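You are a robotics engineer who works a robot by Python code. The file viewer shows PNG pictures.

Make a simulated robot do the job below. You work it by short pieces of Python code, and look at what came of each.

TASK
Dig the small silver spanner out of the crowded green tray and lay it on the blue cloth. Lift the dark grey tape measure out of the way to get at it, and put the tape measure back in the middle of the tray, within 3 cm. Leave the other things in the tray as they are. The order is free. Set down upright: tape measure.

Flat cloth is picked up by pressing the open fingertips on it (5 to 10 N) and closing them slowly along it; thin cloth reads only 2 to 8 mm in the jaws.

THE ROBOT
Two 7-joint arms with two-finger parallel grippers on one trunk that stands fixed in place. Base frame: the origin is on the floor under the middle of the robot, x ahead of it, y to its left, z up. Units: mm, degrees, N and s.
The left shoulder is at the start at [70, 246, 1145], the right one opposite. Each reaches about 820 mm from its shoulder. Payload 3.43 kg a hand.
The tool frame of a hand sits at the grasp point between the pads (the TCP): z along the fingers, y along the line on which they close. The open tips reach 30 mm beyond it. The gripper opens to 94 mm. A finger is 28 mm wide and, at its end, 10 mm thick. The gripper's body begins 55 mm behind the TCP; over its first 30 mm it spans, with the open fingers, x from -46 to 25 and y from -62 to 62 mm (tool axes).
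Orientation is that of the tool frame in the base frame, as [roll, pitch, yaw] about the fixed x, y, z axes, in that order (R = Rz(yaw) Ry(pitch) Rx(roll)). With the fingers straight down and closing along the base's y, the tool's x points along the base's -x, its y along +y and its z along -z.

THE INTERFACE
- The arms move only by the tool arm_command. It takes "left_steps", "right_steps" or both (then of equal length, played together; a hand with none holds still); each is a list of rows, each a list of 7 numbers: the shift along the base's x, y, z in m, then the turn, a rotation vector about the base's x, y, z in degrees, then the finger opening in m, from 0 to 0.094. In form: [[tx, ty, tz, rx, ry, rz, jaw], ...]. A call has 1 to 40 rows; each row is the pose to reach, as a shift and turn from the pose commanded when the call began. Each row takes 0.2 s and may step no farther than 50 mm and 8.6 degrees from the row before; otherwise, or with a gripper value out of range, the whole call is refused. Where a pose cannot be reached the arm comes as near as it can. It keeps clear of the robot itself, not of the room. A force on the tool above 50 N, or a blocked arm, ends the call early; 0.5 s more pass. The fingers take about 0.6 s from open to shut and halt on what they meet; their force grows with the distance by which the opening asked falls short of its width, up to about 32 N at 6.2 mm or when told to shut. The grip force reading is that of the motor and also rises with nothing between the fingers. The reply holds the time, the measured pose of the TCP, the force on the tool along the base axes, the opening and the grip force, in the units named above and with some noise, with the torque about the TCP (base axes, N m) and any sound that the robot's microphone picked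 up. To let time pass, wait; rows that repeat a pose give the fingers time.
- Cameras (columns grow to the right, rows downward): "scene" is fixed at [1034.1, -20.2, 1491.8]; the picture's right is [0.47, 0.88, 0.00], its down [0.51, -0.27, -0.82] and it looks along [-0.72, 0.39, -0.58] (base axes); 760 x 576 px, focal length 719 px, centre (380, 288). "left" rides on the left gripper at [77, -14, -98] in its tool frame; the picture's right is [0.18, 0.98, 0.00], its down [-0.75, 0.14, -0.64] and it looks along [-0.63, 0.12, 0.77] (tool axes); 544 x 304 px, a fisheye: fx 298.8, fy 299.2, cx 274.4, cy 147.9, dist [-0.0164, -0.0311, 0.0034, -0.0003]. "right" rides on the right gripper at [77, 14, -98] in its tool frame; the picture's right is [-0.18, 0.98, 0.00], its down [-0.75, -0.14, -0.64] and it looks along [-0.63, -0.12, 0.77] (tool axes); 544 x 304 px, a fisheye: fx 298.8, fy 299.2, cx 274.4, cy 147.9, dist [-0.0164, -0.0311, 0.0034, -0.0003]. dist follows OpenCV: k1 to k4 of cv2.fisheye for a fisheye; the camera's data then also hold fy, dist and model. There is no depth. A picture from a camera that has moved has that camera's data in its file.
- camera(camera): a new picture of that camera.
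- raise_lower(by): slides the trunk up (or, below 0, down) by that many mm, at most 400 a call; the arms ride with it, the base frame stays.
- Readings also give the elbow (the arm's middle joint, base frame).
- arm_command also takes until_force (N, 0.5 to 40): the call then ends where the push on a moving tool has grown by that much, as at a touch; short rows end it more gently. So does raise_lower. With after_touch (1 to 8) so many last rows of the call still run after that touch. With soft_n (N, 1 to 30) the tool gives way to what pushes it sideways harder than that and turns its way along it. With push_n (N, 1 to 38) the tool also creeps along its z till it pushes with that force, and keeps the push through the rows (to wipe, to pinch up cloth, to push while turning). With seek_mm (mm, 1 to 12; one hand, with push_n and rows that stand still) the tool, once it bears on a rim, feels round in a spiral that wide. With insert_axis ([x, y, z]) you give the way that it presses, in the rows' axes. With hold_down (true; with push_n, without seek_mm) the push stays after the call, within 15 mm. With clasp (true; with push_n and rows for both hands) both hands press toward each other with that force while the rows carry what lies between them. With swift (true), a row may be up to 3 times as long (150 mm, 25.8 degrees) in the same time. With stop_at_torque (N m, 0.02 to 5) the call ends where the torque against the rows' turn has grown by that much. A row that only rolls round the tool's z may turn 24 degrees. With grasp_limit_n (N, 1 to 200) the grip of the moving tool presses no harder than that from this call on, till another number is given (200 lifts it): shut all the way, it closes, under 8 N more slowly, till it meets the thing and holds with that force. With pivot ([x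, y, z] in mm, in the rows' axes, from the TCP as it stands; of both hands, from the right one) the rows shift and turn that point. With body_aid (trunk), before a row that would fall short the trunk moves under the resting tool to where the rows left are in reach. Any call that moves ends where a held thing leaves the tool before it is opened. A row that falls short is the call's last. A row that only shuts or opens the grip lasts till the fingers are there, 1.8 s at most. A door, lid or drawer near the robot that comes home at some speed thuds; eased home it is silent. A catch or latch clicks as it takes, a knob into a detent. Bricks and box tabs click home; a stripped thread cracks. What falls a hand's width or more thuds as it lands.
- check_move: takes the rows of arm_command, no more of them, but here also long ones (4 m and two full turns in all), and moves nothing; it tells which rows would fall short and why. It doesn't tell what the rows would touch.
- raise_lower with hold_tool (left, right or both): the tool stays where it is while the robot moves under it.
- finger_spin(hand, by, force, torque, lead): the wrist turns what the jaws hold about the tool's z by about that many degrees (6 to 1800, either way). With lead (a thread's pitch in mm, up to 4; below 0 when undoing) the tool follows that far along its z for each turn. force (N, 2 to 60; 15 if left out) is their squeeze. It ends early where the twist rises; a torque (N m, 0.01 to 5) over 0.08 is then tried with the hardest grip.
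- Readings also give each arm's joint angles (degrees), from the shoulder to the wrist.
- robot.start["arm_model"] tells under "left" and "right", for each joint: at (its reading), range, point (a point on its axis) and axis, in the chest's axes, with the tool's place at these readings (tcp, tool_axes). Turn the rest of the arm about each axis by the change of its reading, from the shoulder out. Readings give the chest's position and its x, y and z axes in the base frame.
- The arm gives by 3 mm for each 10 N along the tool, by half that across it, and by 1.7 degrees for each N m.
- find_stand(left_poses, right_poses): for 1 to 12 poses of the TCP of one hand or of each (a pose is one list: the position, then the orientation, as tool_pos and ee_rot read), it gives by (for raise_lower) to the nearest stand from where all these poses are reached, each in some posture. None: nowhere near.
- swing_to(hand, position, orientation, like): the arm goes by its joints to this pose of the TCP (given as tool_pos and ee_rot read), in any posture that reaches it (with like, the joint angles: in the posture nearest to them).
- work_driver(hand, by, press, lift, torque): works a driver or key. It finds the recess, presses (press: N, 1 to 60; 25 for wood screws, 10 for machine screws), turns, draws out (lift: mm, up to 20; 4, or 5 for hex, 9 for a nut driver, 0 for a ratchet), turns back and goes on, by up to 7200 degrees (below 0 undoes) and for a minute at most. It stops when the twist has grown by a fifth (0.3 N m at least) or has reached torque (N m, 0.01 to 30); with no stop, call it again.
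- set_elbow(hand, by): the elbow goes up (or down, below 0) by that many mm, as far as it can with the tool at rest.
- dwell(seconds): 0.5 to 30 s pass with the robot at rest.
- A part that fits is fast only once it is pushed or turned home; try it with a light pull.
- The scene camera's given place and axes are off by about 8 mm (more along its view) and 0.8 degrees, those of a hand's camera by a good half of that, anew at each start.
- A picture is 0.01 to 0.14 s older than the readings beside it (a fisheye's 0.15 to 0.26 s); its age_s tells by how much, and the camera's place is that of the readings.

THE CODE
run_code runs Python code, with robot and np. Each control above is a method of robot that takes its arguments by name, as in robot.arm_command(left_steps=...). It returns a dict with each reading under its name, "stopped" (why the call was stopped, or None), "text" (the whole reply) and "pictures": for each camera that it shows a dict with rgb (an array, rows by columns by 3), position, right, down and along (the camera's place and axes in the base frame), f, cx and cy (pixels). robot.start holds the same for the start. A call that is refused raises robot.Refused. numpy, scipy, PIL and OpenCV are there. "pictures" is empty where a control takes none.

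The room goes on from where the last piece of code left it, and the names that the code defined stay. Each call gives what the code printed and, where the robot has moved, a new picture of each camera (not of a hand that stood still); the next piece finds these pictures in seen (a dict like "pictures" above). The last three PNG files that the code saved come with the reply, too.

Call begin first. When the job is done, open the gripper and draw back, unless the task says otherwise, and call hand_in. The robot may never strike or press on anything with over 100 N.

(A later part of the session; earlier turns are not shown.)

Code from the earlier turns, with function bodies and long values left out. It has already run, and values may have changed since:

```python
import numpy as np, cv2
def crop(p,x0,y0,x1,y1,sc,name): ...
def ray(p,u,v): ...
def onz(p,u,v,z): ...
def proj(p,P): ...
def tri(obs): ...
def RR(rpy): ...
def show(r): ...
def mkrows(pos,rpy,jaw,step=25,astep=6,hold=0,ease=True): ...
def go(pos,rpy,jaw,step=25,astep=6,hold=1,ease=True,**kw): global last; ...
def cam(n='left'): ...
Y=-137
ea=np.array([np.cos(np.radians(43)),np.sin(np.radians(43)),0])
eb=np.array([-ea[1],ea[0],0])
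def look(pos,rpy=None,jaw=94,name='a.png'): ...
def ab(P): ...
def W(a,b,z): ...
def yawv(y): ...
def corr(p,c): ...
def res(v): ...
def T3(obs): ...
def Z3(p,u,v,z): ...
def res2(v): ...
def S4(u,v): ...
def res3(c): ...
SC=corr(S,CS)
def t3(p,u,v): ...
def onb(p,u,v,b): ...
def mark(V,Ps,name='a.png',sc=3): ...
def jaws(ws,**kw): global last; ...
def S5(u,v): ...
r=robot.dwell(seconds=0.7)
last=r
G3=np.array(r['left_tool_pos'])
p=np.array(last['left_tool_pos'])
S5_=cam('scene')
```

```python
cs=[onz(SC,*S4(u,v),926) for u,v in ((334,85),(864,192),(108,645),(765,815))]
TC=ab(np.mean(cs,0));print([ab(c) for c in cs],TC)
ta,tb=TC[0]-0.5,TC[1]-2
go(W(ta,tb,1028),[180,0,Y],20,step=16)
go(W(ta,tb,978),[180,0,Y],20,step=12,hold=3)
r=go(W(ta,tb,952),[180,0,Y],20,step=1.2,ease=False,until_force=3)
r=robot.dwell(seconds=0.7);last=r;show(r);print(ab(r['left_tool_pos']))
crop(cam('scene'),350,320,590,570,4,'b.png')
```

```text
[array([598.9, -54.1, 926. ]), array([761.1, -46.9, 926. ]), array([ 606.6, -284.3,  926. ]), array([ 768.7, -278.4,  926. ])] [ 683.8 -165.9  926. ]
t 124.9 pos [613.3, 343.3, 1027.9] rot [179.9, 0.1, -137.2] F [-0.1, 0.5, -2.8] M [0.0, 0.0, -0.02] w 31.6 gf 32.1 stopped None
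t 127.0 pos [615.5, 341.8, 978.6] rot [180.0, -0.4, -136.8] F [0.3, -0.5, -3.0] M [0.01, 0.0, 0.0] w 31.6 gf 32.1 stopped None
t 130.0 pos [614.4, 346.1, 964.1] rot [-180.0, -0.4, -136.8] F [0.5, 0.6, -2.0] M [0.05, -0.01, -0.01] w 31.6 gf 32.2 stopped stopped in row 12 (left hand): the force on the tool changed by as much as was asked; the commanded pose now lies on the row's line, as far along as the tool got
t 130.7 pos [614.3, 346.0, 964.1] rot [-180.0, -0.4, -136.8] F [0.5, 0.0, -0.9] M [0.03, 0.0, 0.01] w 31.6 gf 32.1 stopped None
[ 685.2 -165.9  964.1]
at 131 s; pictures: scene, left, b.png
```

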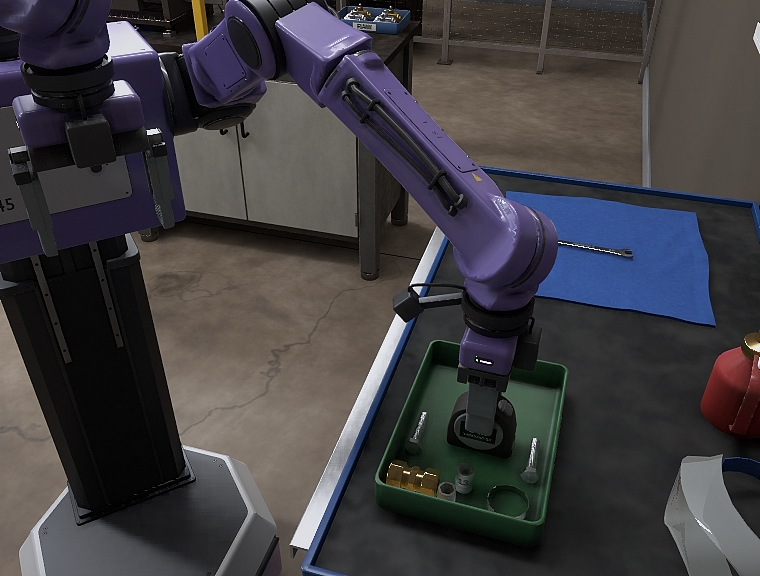

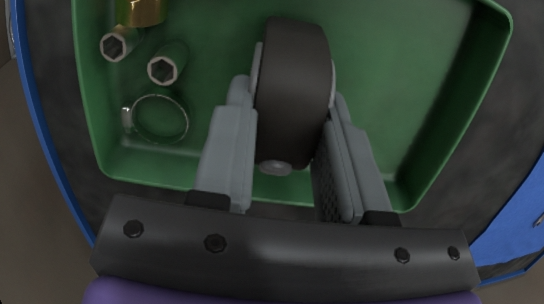

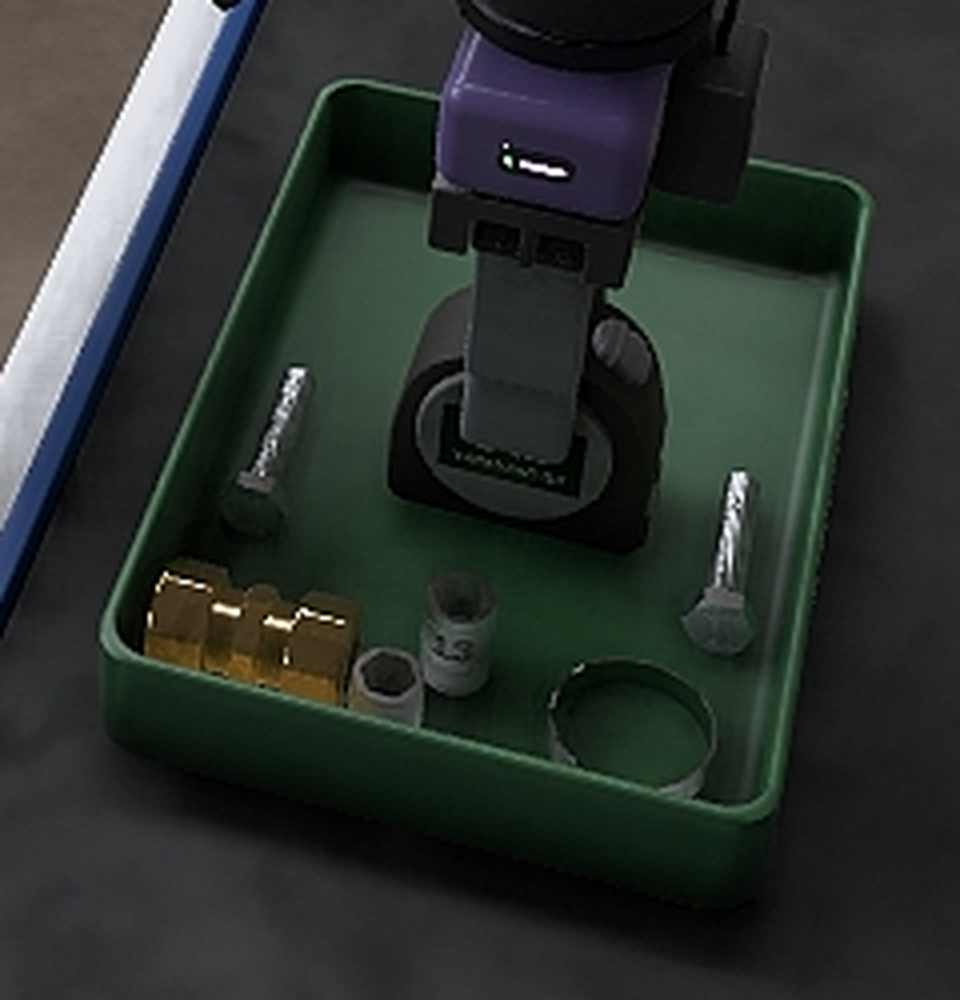

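```python
r=robot.arm_command(left_steps=[[0,0,-0.0003,0,0,0,.02],[0,0,-0.0006,0,0,0,.02]]+[[0,0,-0.0006,0,0,0,.02]]*4);last=r;show(r)
r=robot.dwell(seconds=0.7);last=r;show(r)
p=np.array(r['left_tool_pos'])
if r['left_force'][2]>-1.2:
    jaws([29,33,37,41,46,53,60,60])
    go(p+[0,0,75],None,60,step=12)
    V15=look(p+[0,0,95]-ea*70,jaw=94)
S6=cam('scene');crop(S6,350,320,590,570,4,'b.png')
```

```text
t 131.9 pos [612.9, 345.2, 964.8] rot [-180.0, -0.4, -136.8] F [0.8, 0.6, -1.8] M [0.01, -0.02, 0.0] w 31.6 gf 31.9 stopped None
t 132.6 pos [612.9, 345.2, 964.8] rot [-180.0, -0.4, -136.8] F [-0.1, 0.2, -1.3] M [0.07, -0.01, 0.02] w 31.6 gf 31.7 stopped None
at 133 s; pictures: scene, b.png
```

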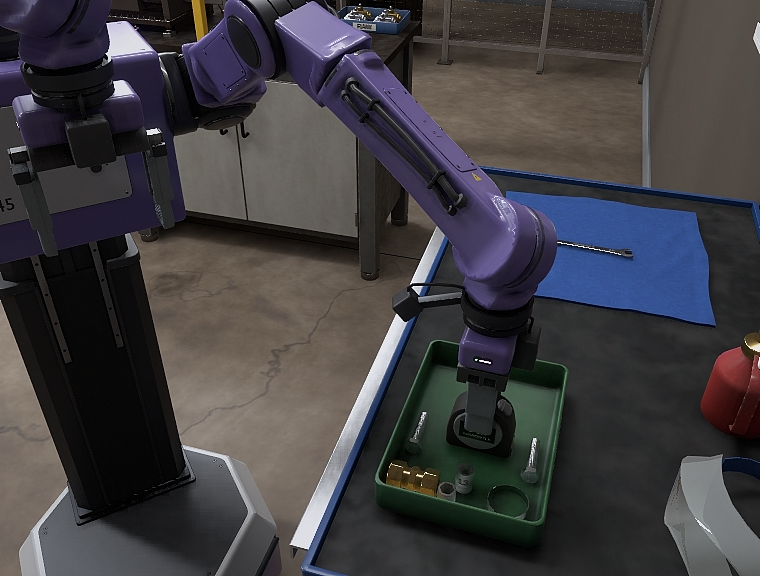

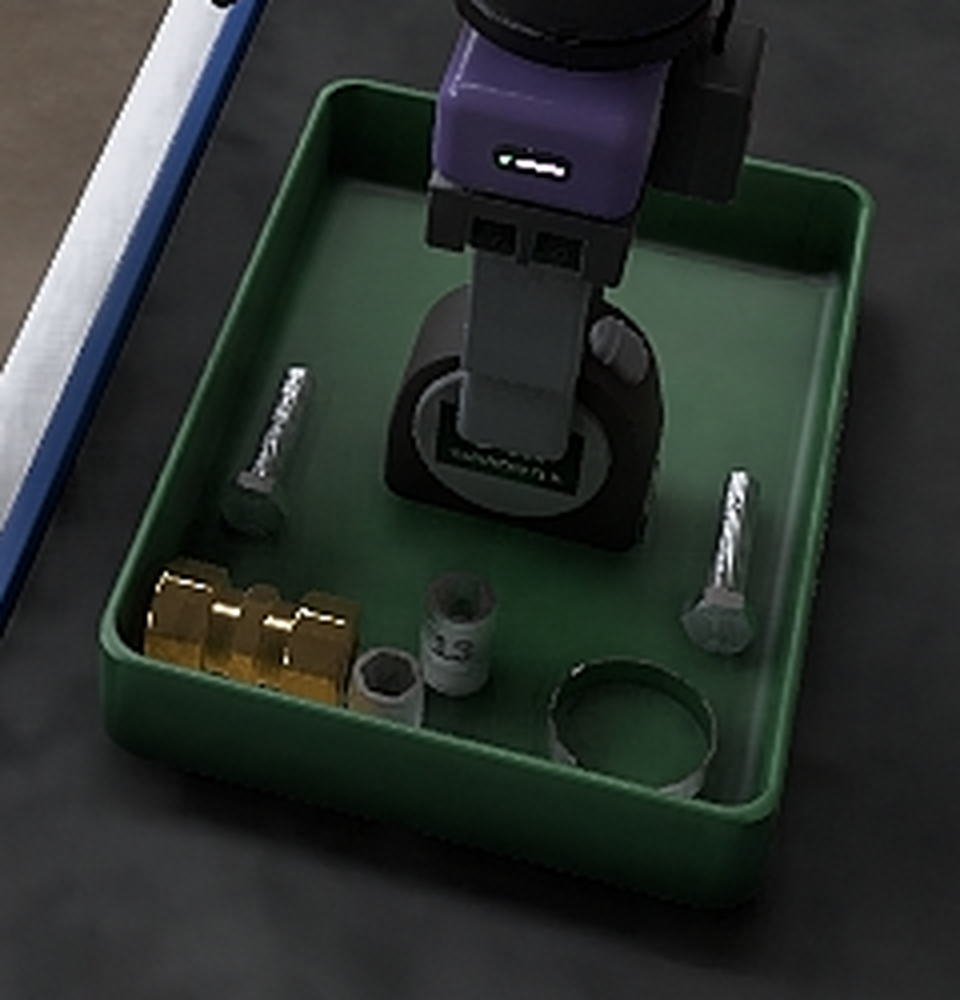

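```python
r=robot.arm_command(left_steps=[[0,0,-0.0005,0,0,0,.02],[0,0,-0.001,0,0,0,.02]]+[[0,0,-0.001,0,0,0,.02]]*4);last=r;show(r)
r=robot.dwell(seconds=0.7);last=r;show(r)
p=np.array(r['left_tool_pos'])
if r['left_force'][2]>-1.0:
    jaws([29,33,37,41,46,53,60,60])
    go(p+[0,0,75],None,60,step=12)
    V15=look(p+[0,0,95]-ea*70,jaw=94)
S6=cam('scene');crop(S6,350,320,590,570,4,'b.png')
```

```text
t 133.9 pos [613.0, 345.2, 964.7] rot [-180.0, -0.4, -136.8] F [-0.1, -0.6, 0.4] M [0.08, 0.01, -0.02] w 31.6 gf 31.6 stopped None
t 134.6 pos [613.0, 345.2, 964.7] rot [179.9, -0.3, -136.8] F [0.1, 0.6, 0.4] M [0.08, 0.04, 0.03] w 31.6 gf 32.0 stopped None
t 137.2 pos [614.5, 344.2, 964.8] rot [-179.7, -0.1, -137.2] F [0.0, 0.0, -0.1] M [0.02, 0.01, 0.0] w 59.8 gf 0.1 stopped None
t 139.6 pos [613.6, 346.7, 1038.3] rot [-179.5, 0.0, -137.2] F [-0.1, -0.5, 0.9] M [0.02, 0.01, -0.02] w 59.8 gf 0.1 stopped None
t 141.2 pos [560.7, 298.2, 1057.7] rot [179.4, 0.0, -136.7] F [-0.4, 0.1, -0.2] M [0.01, -0.01, -0.02] w 93.7 gf 0.0 stopped None
at 142 s; pictures: scene, left, a.png, b.png
```

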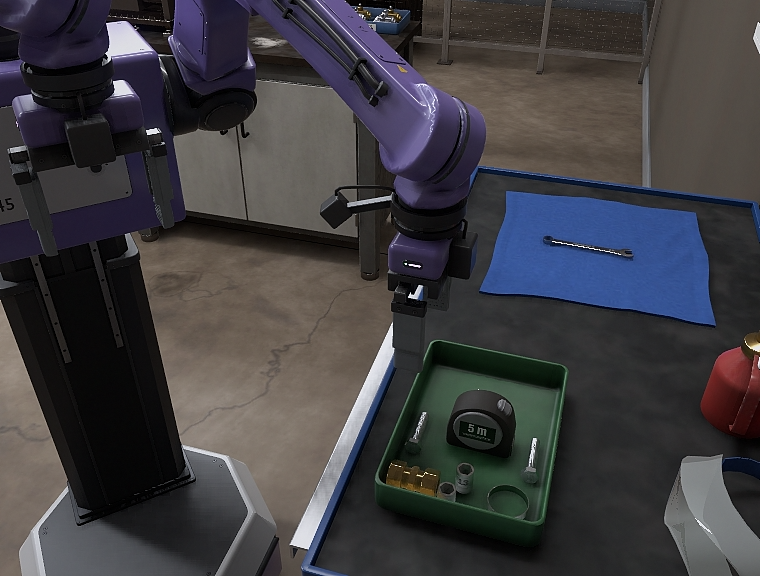

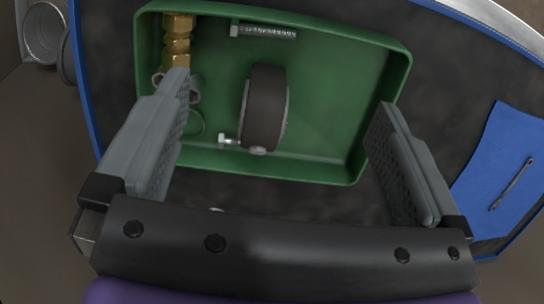

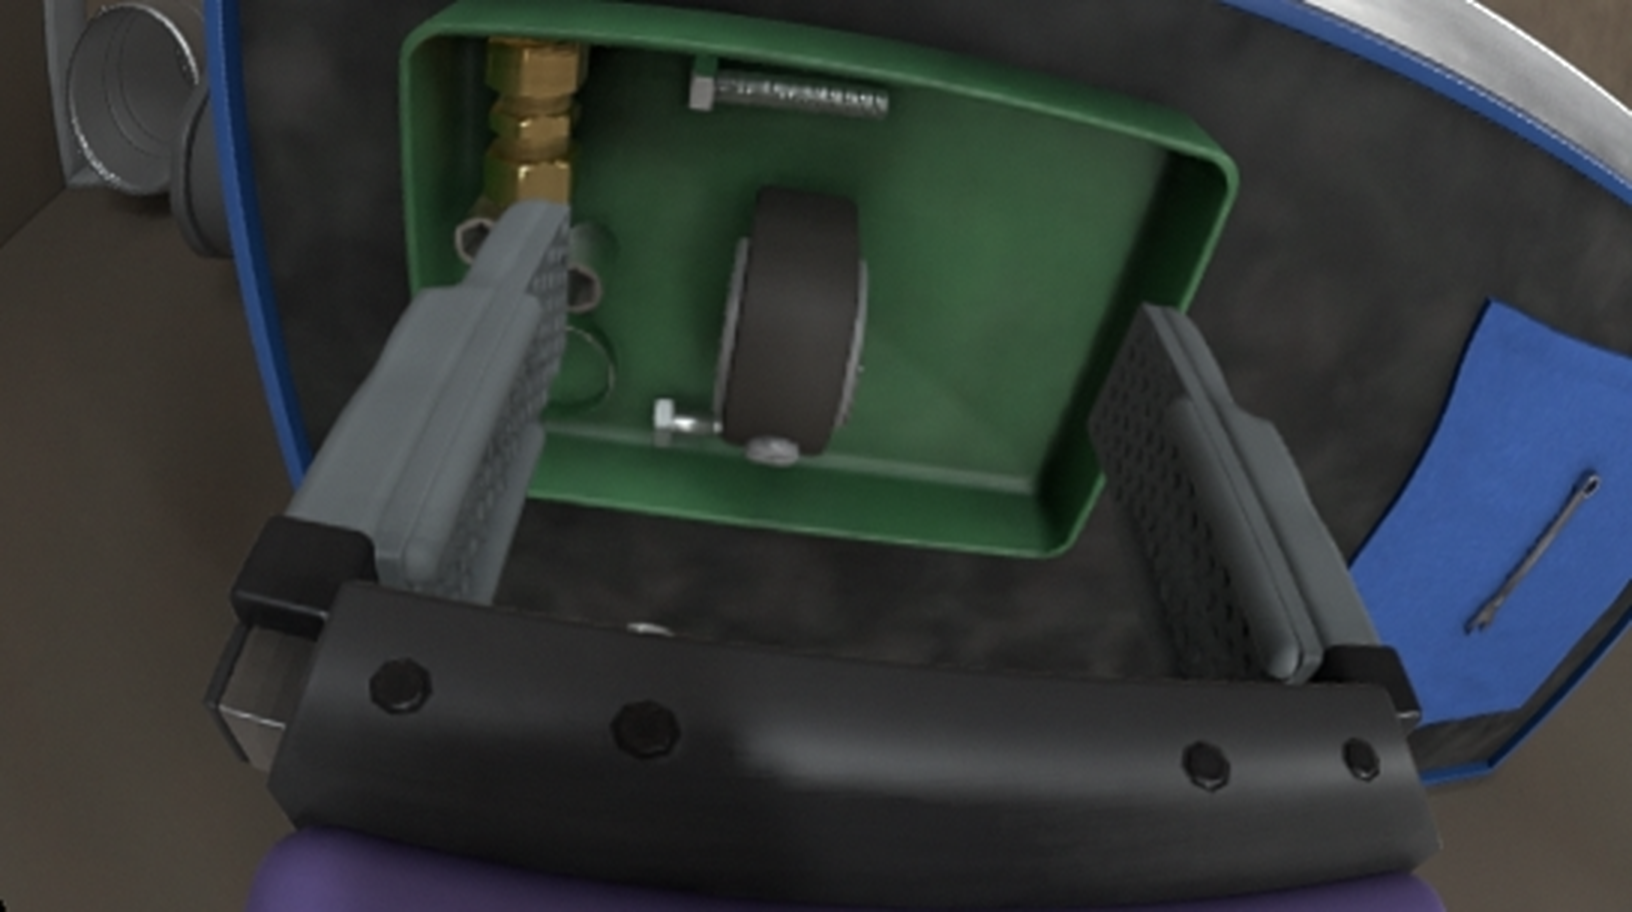

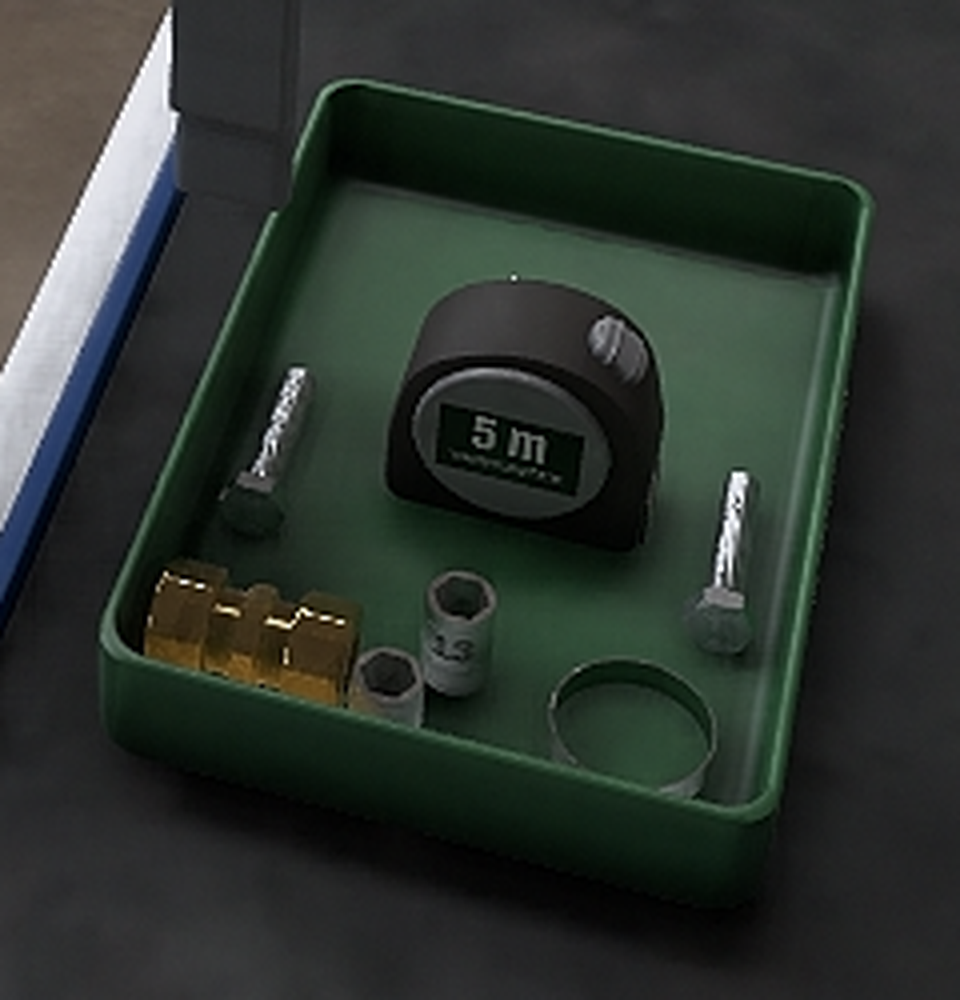

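```python
bt2,e=tri([t3(V15,772,450),(SC,*S4(617,349))]);c=ab(bt2)-[22.3,0,0];print('tape centre',c,e,'tray',TC,'offset',np.linalg.norm((c-TC)[:2]).round(1))
go([400,400,1150],[180,0,180],94)
r=robot.dwell(seconds=5);last=r;show(r)
S7=cam('scene');crop(S7,350,170,760,570,3,'b.png')
```

```text
tape centre [ 685.4 -165.7  953.1] [0.4, 0.4] tray [ 683.8 -165.9  926. ] offset 1.6
t 144.8 pos [398.1, 398.5, 1153.1] rot [-179.7, 0.1, -180.0] F [0.6, 0.1, 0.0] M [0.01, 0.02, 0.01] w 93.7 gf 0.1 stopped None
t 149.8 pos [398.4, 398.6, 1153.1] rot [-179.8, 0.0, -179.9] F [0.0, -0.2, 0.3] M [0.02, 0.0, 0.0] w 93.7 gf 0.1 stopped None
at 150 s; pictures: scene, left, b.png
```

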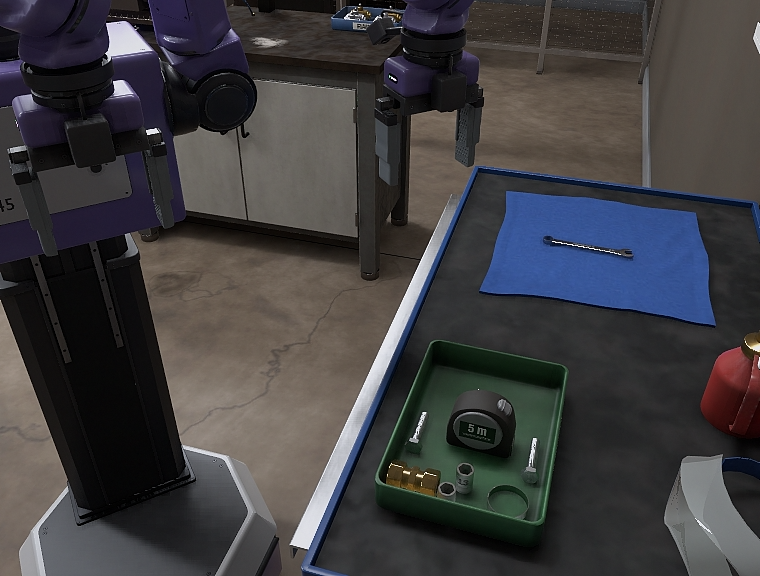

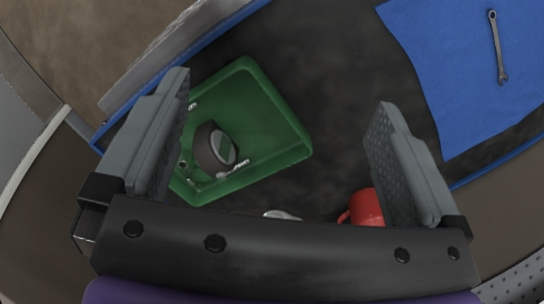

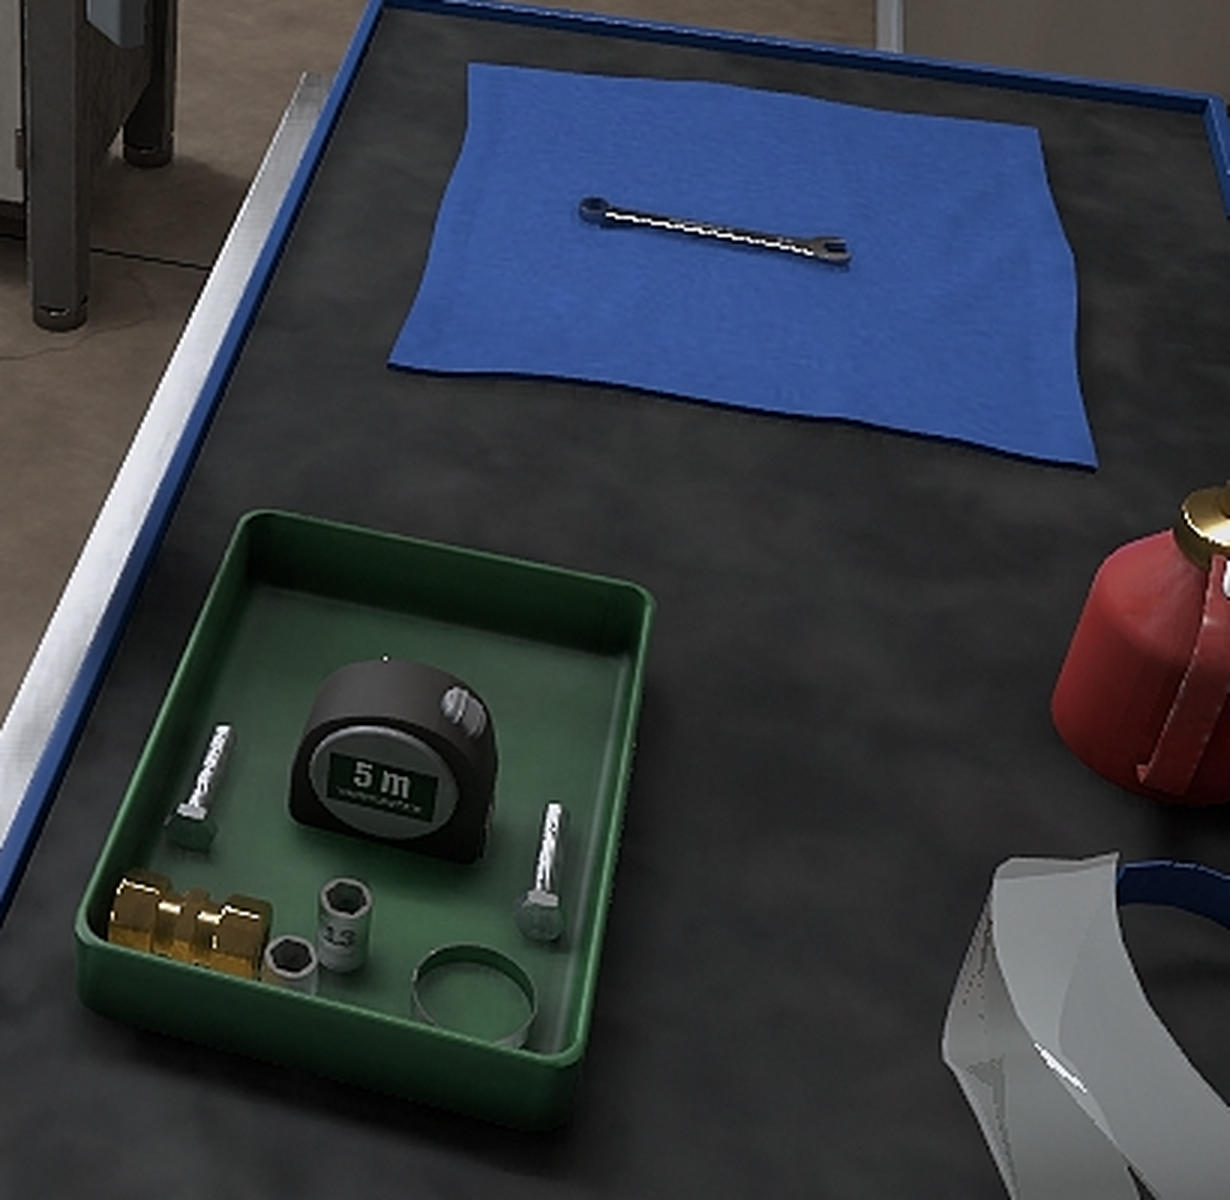

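Request:
hand_in()

```text
Handed in.
```

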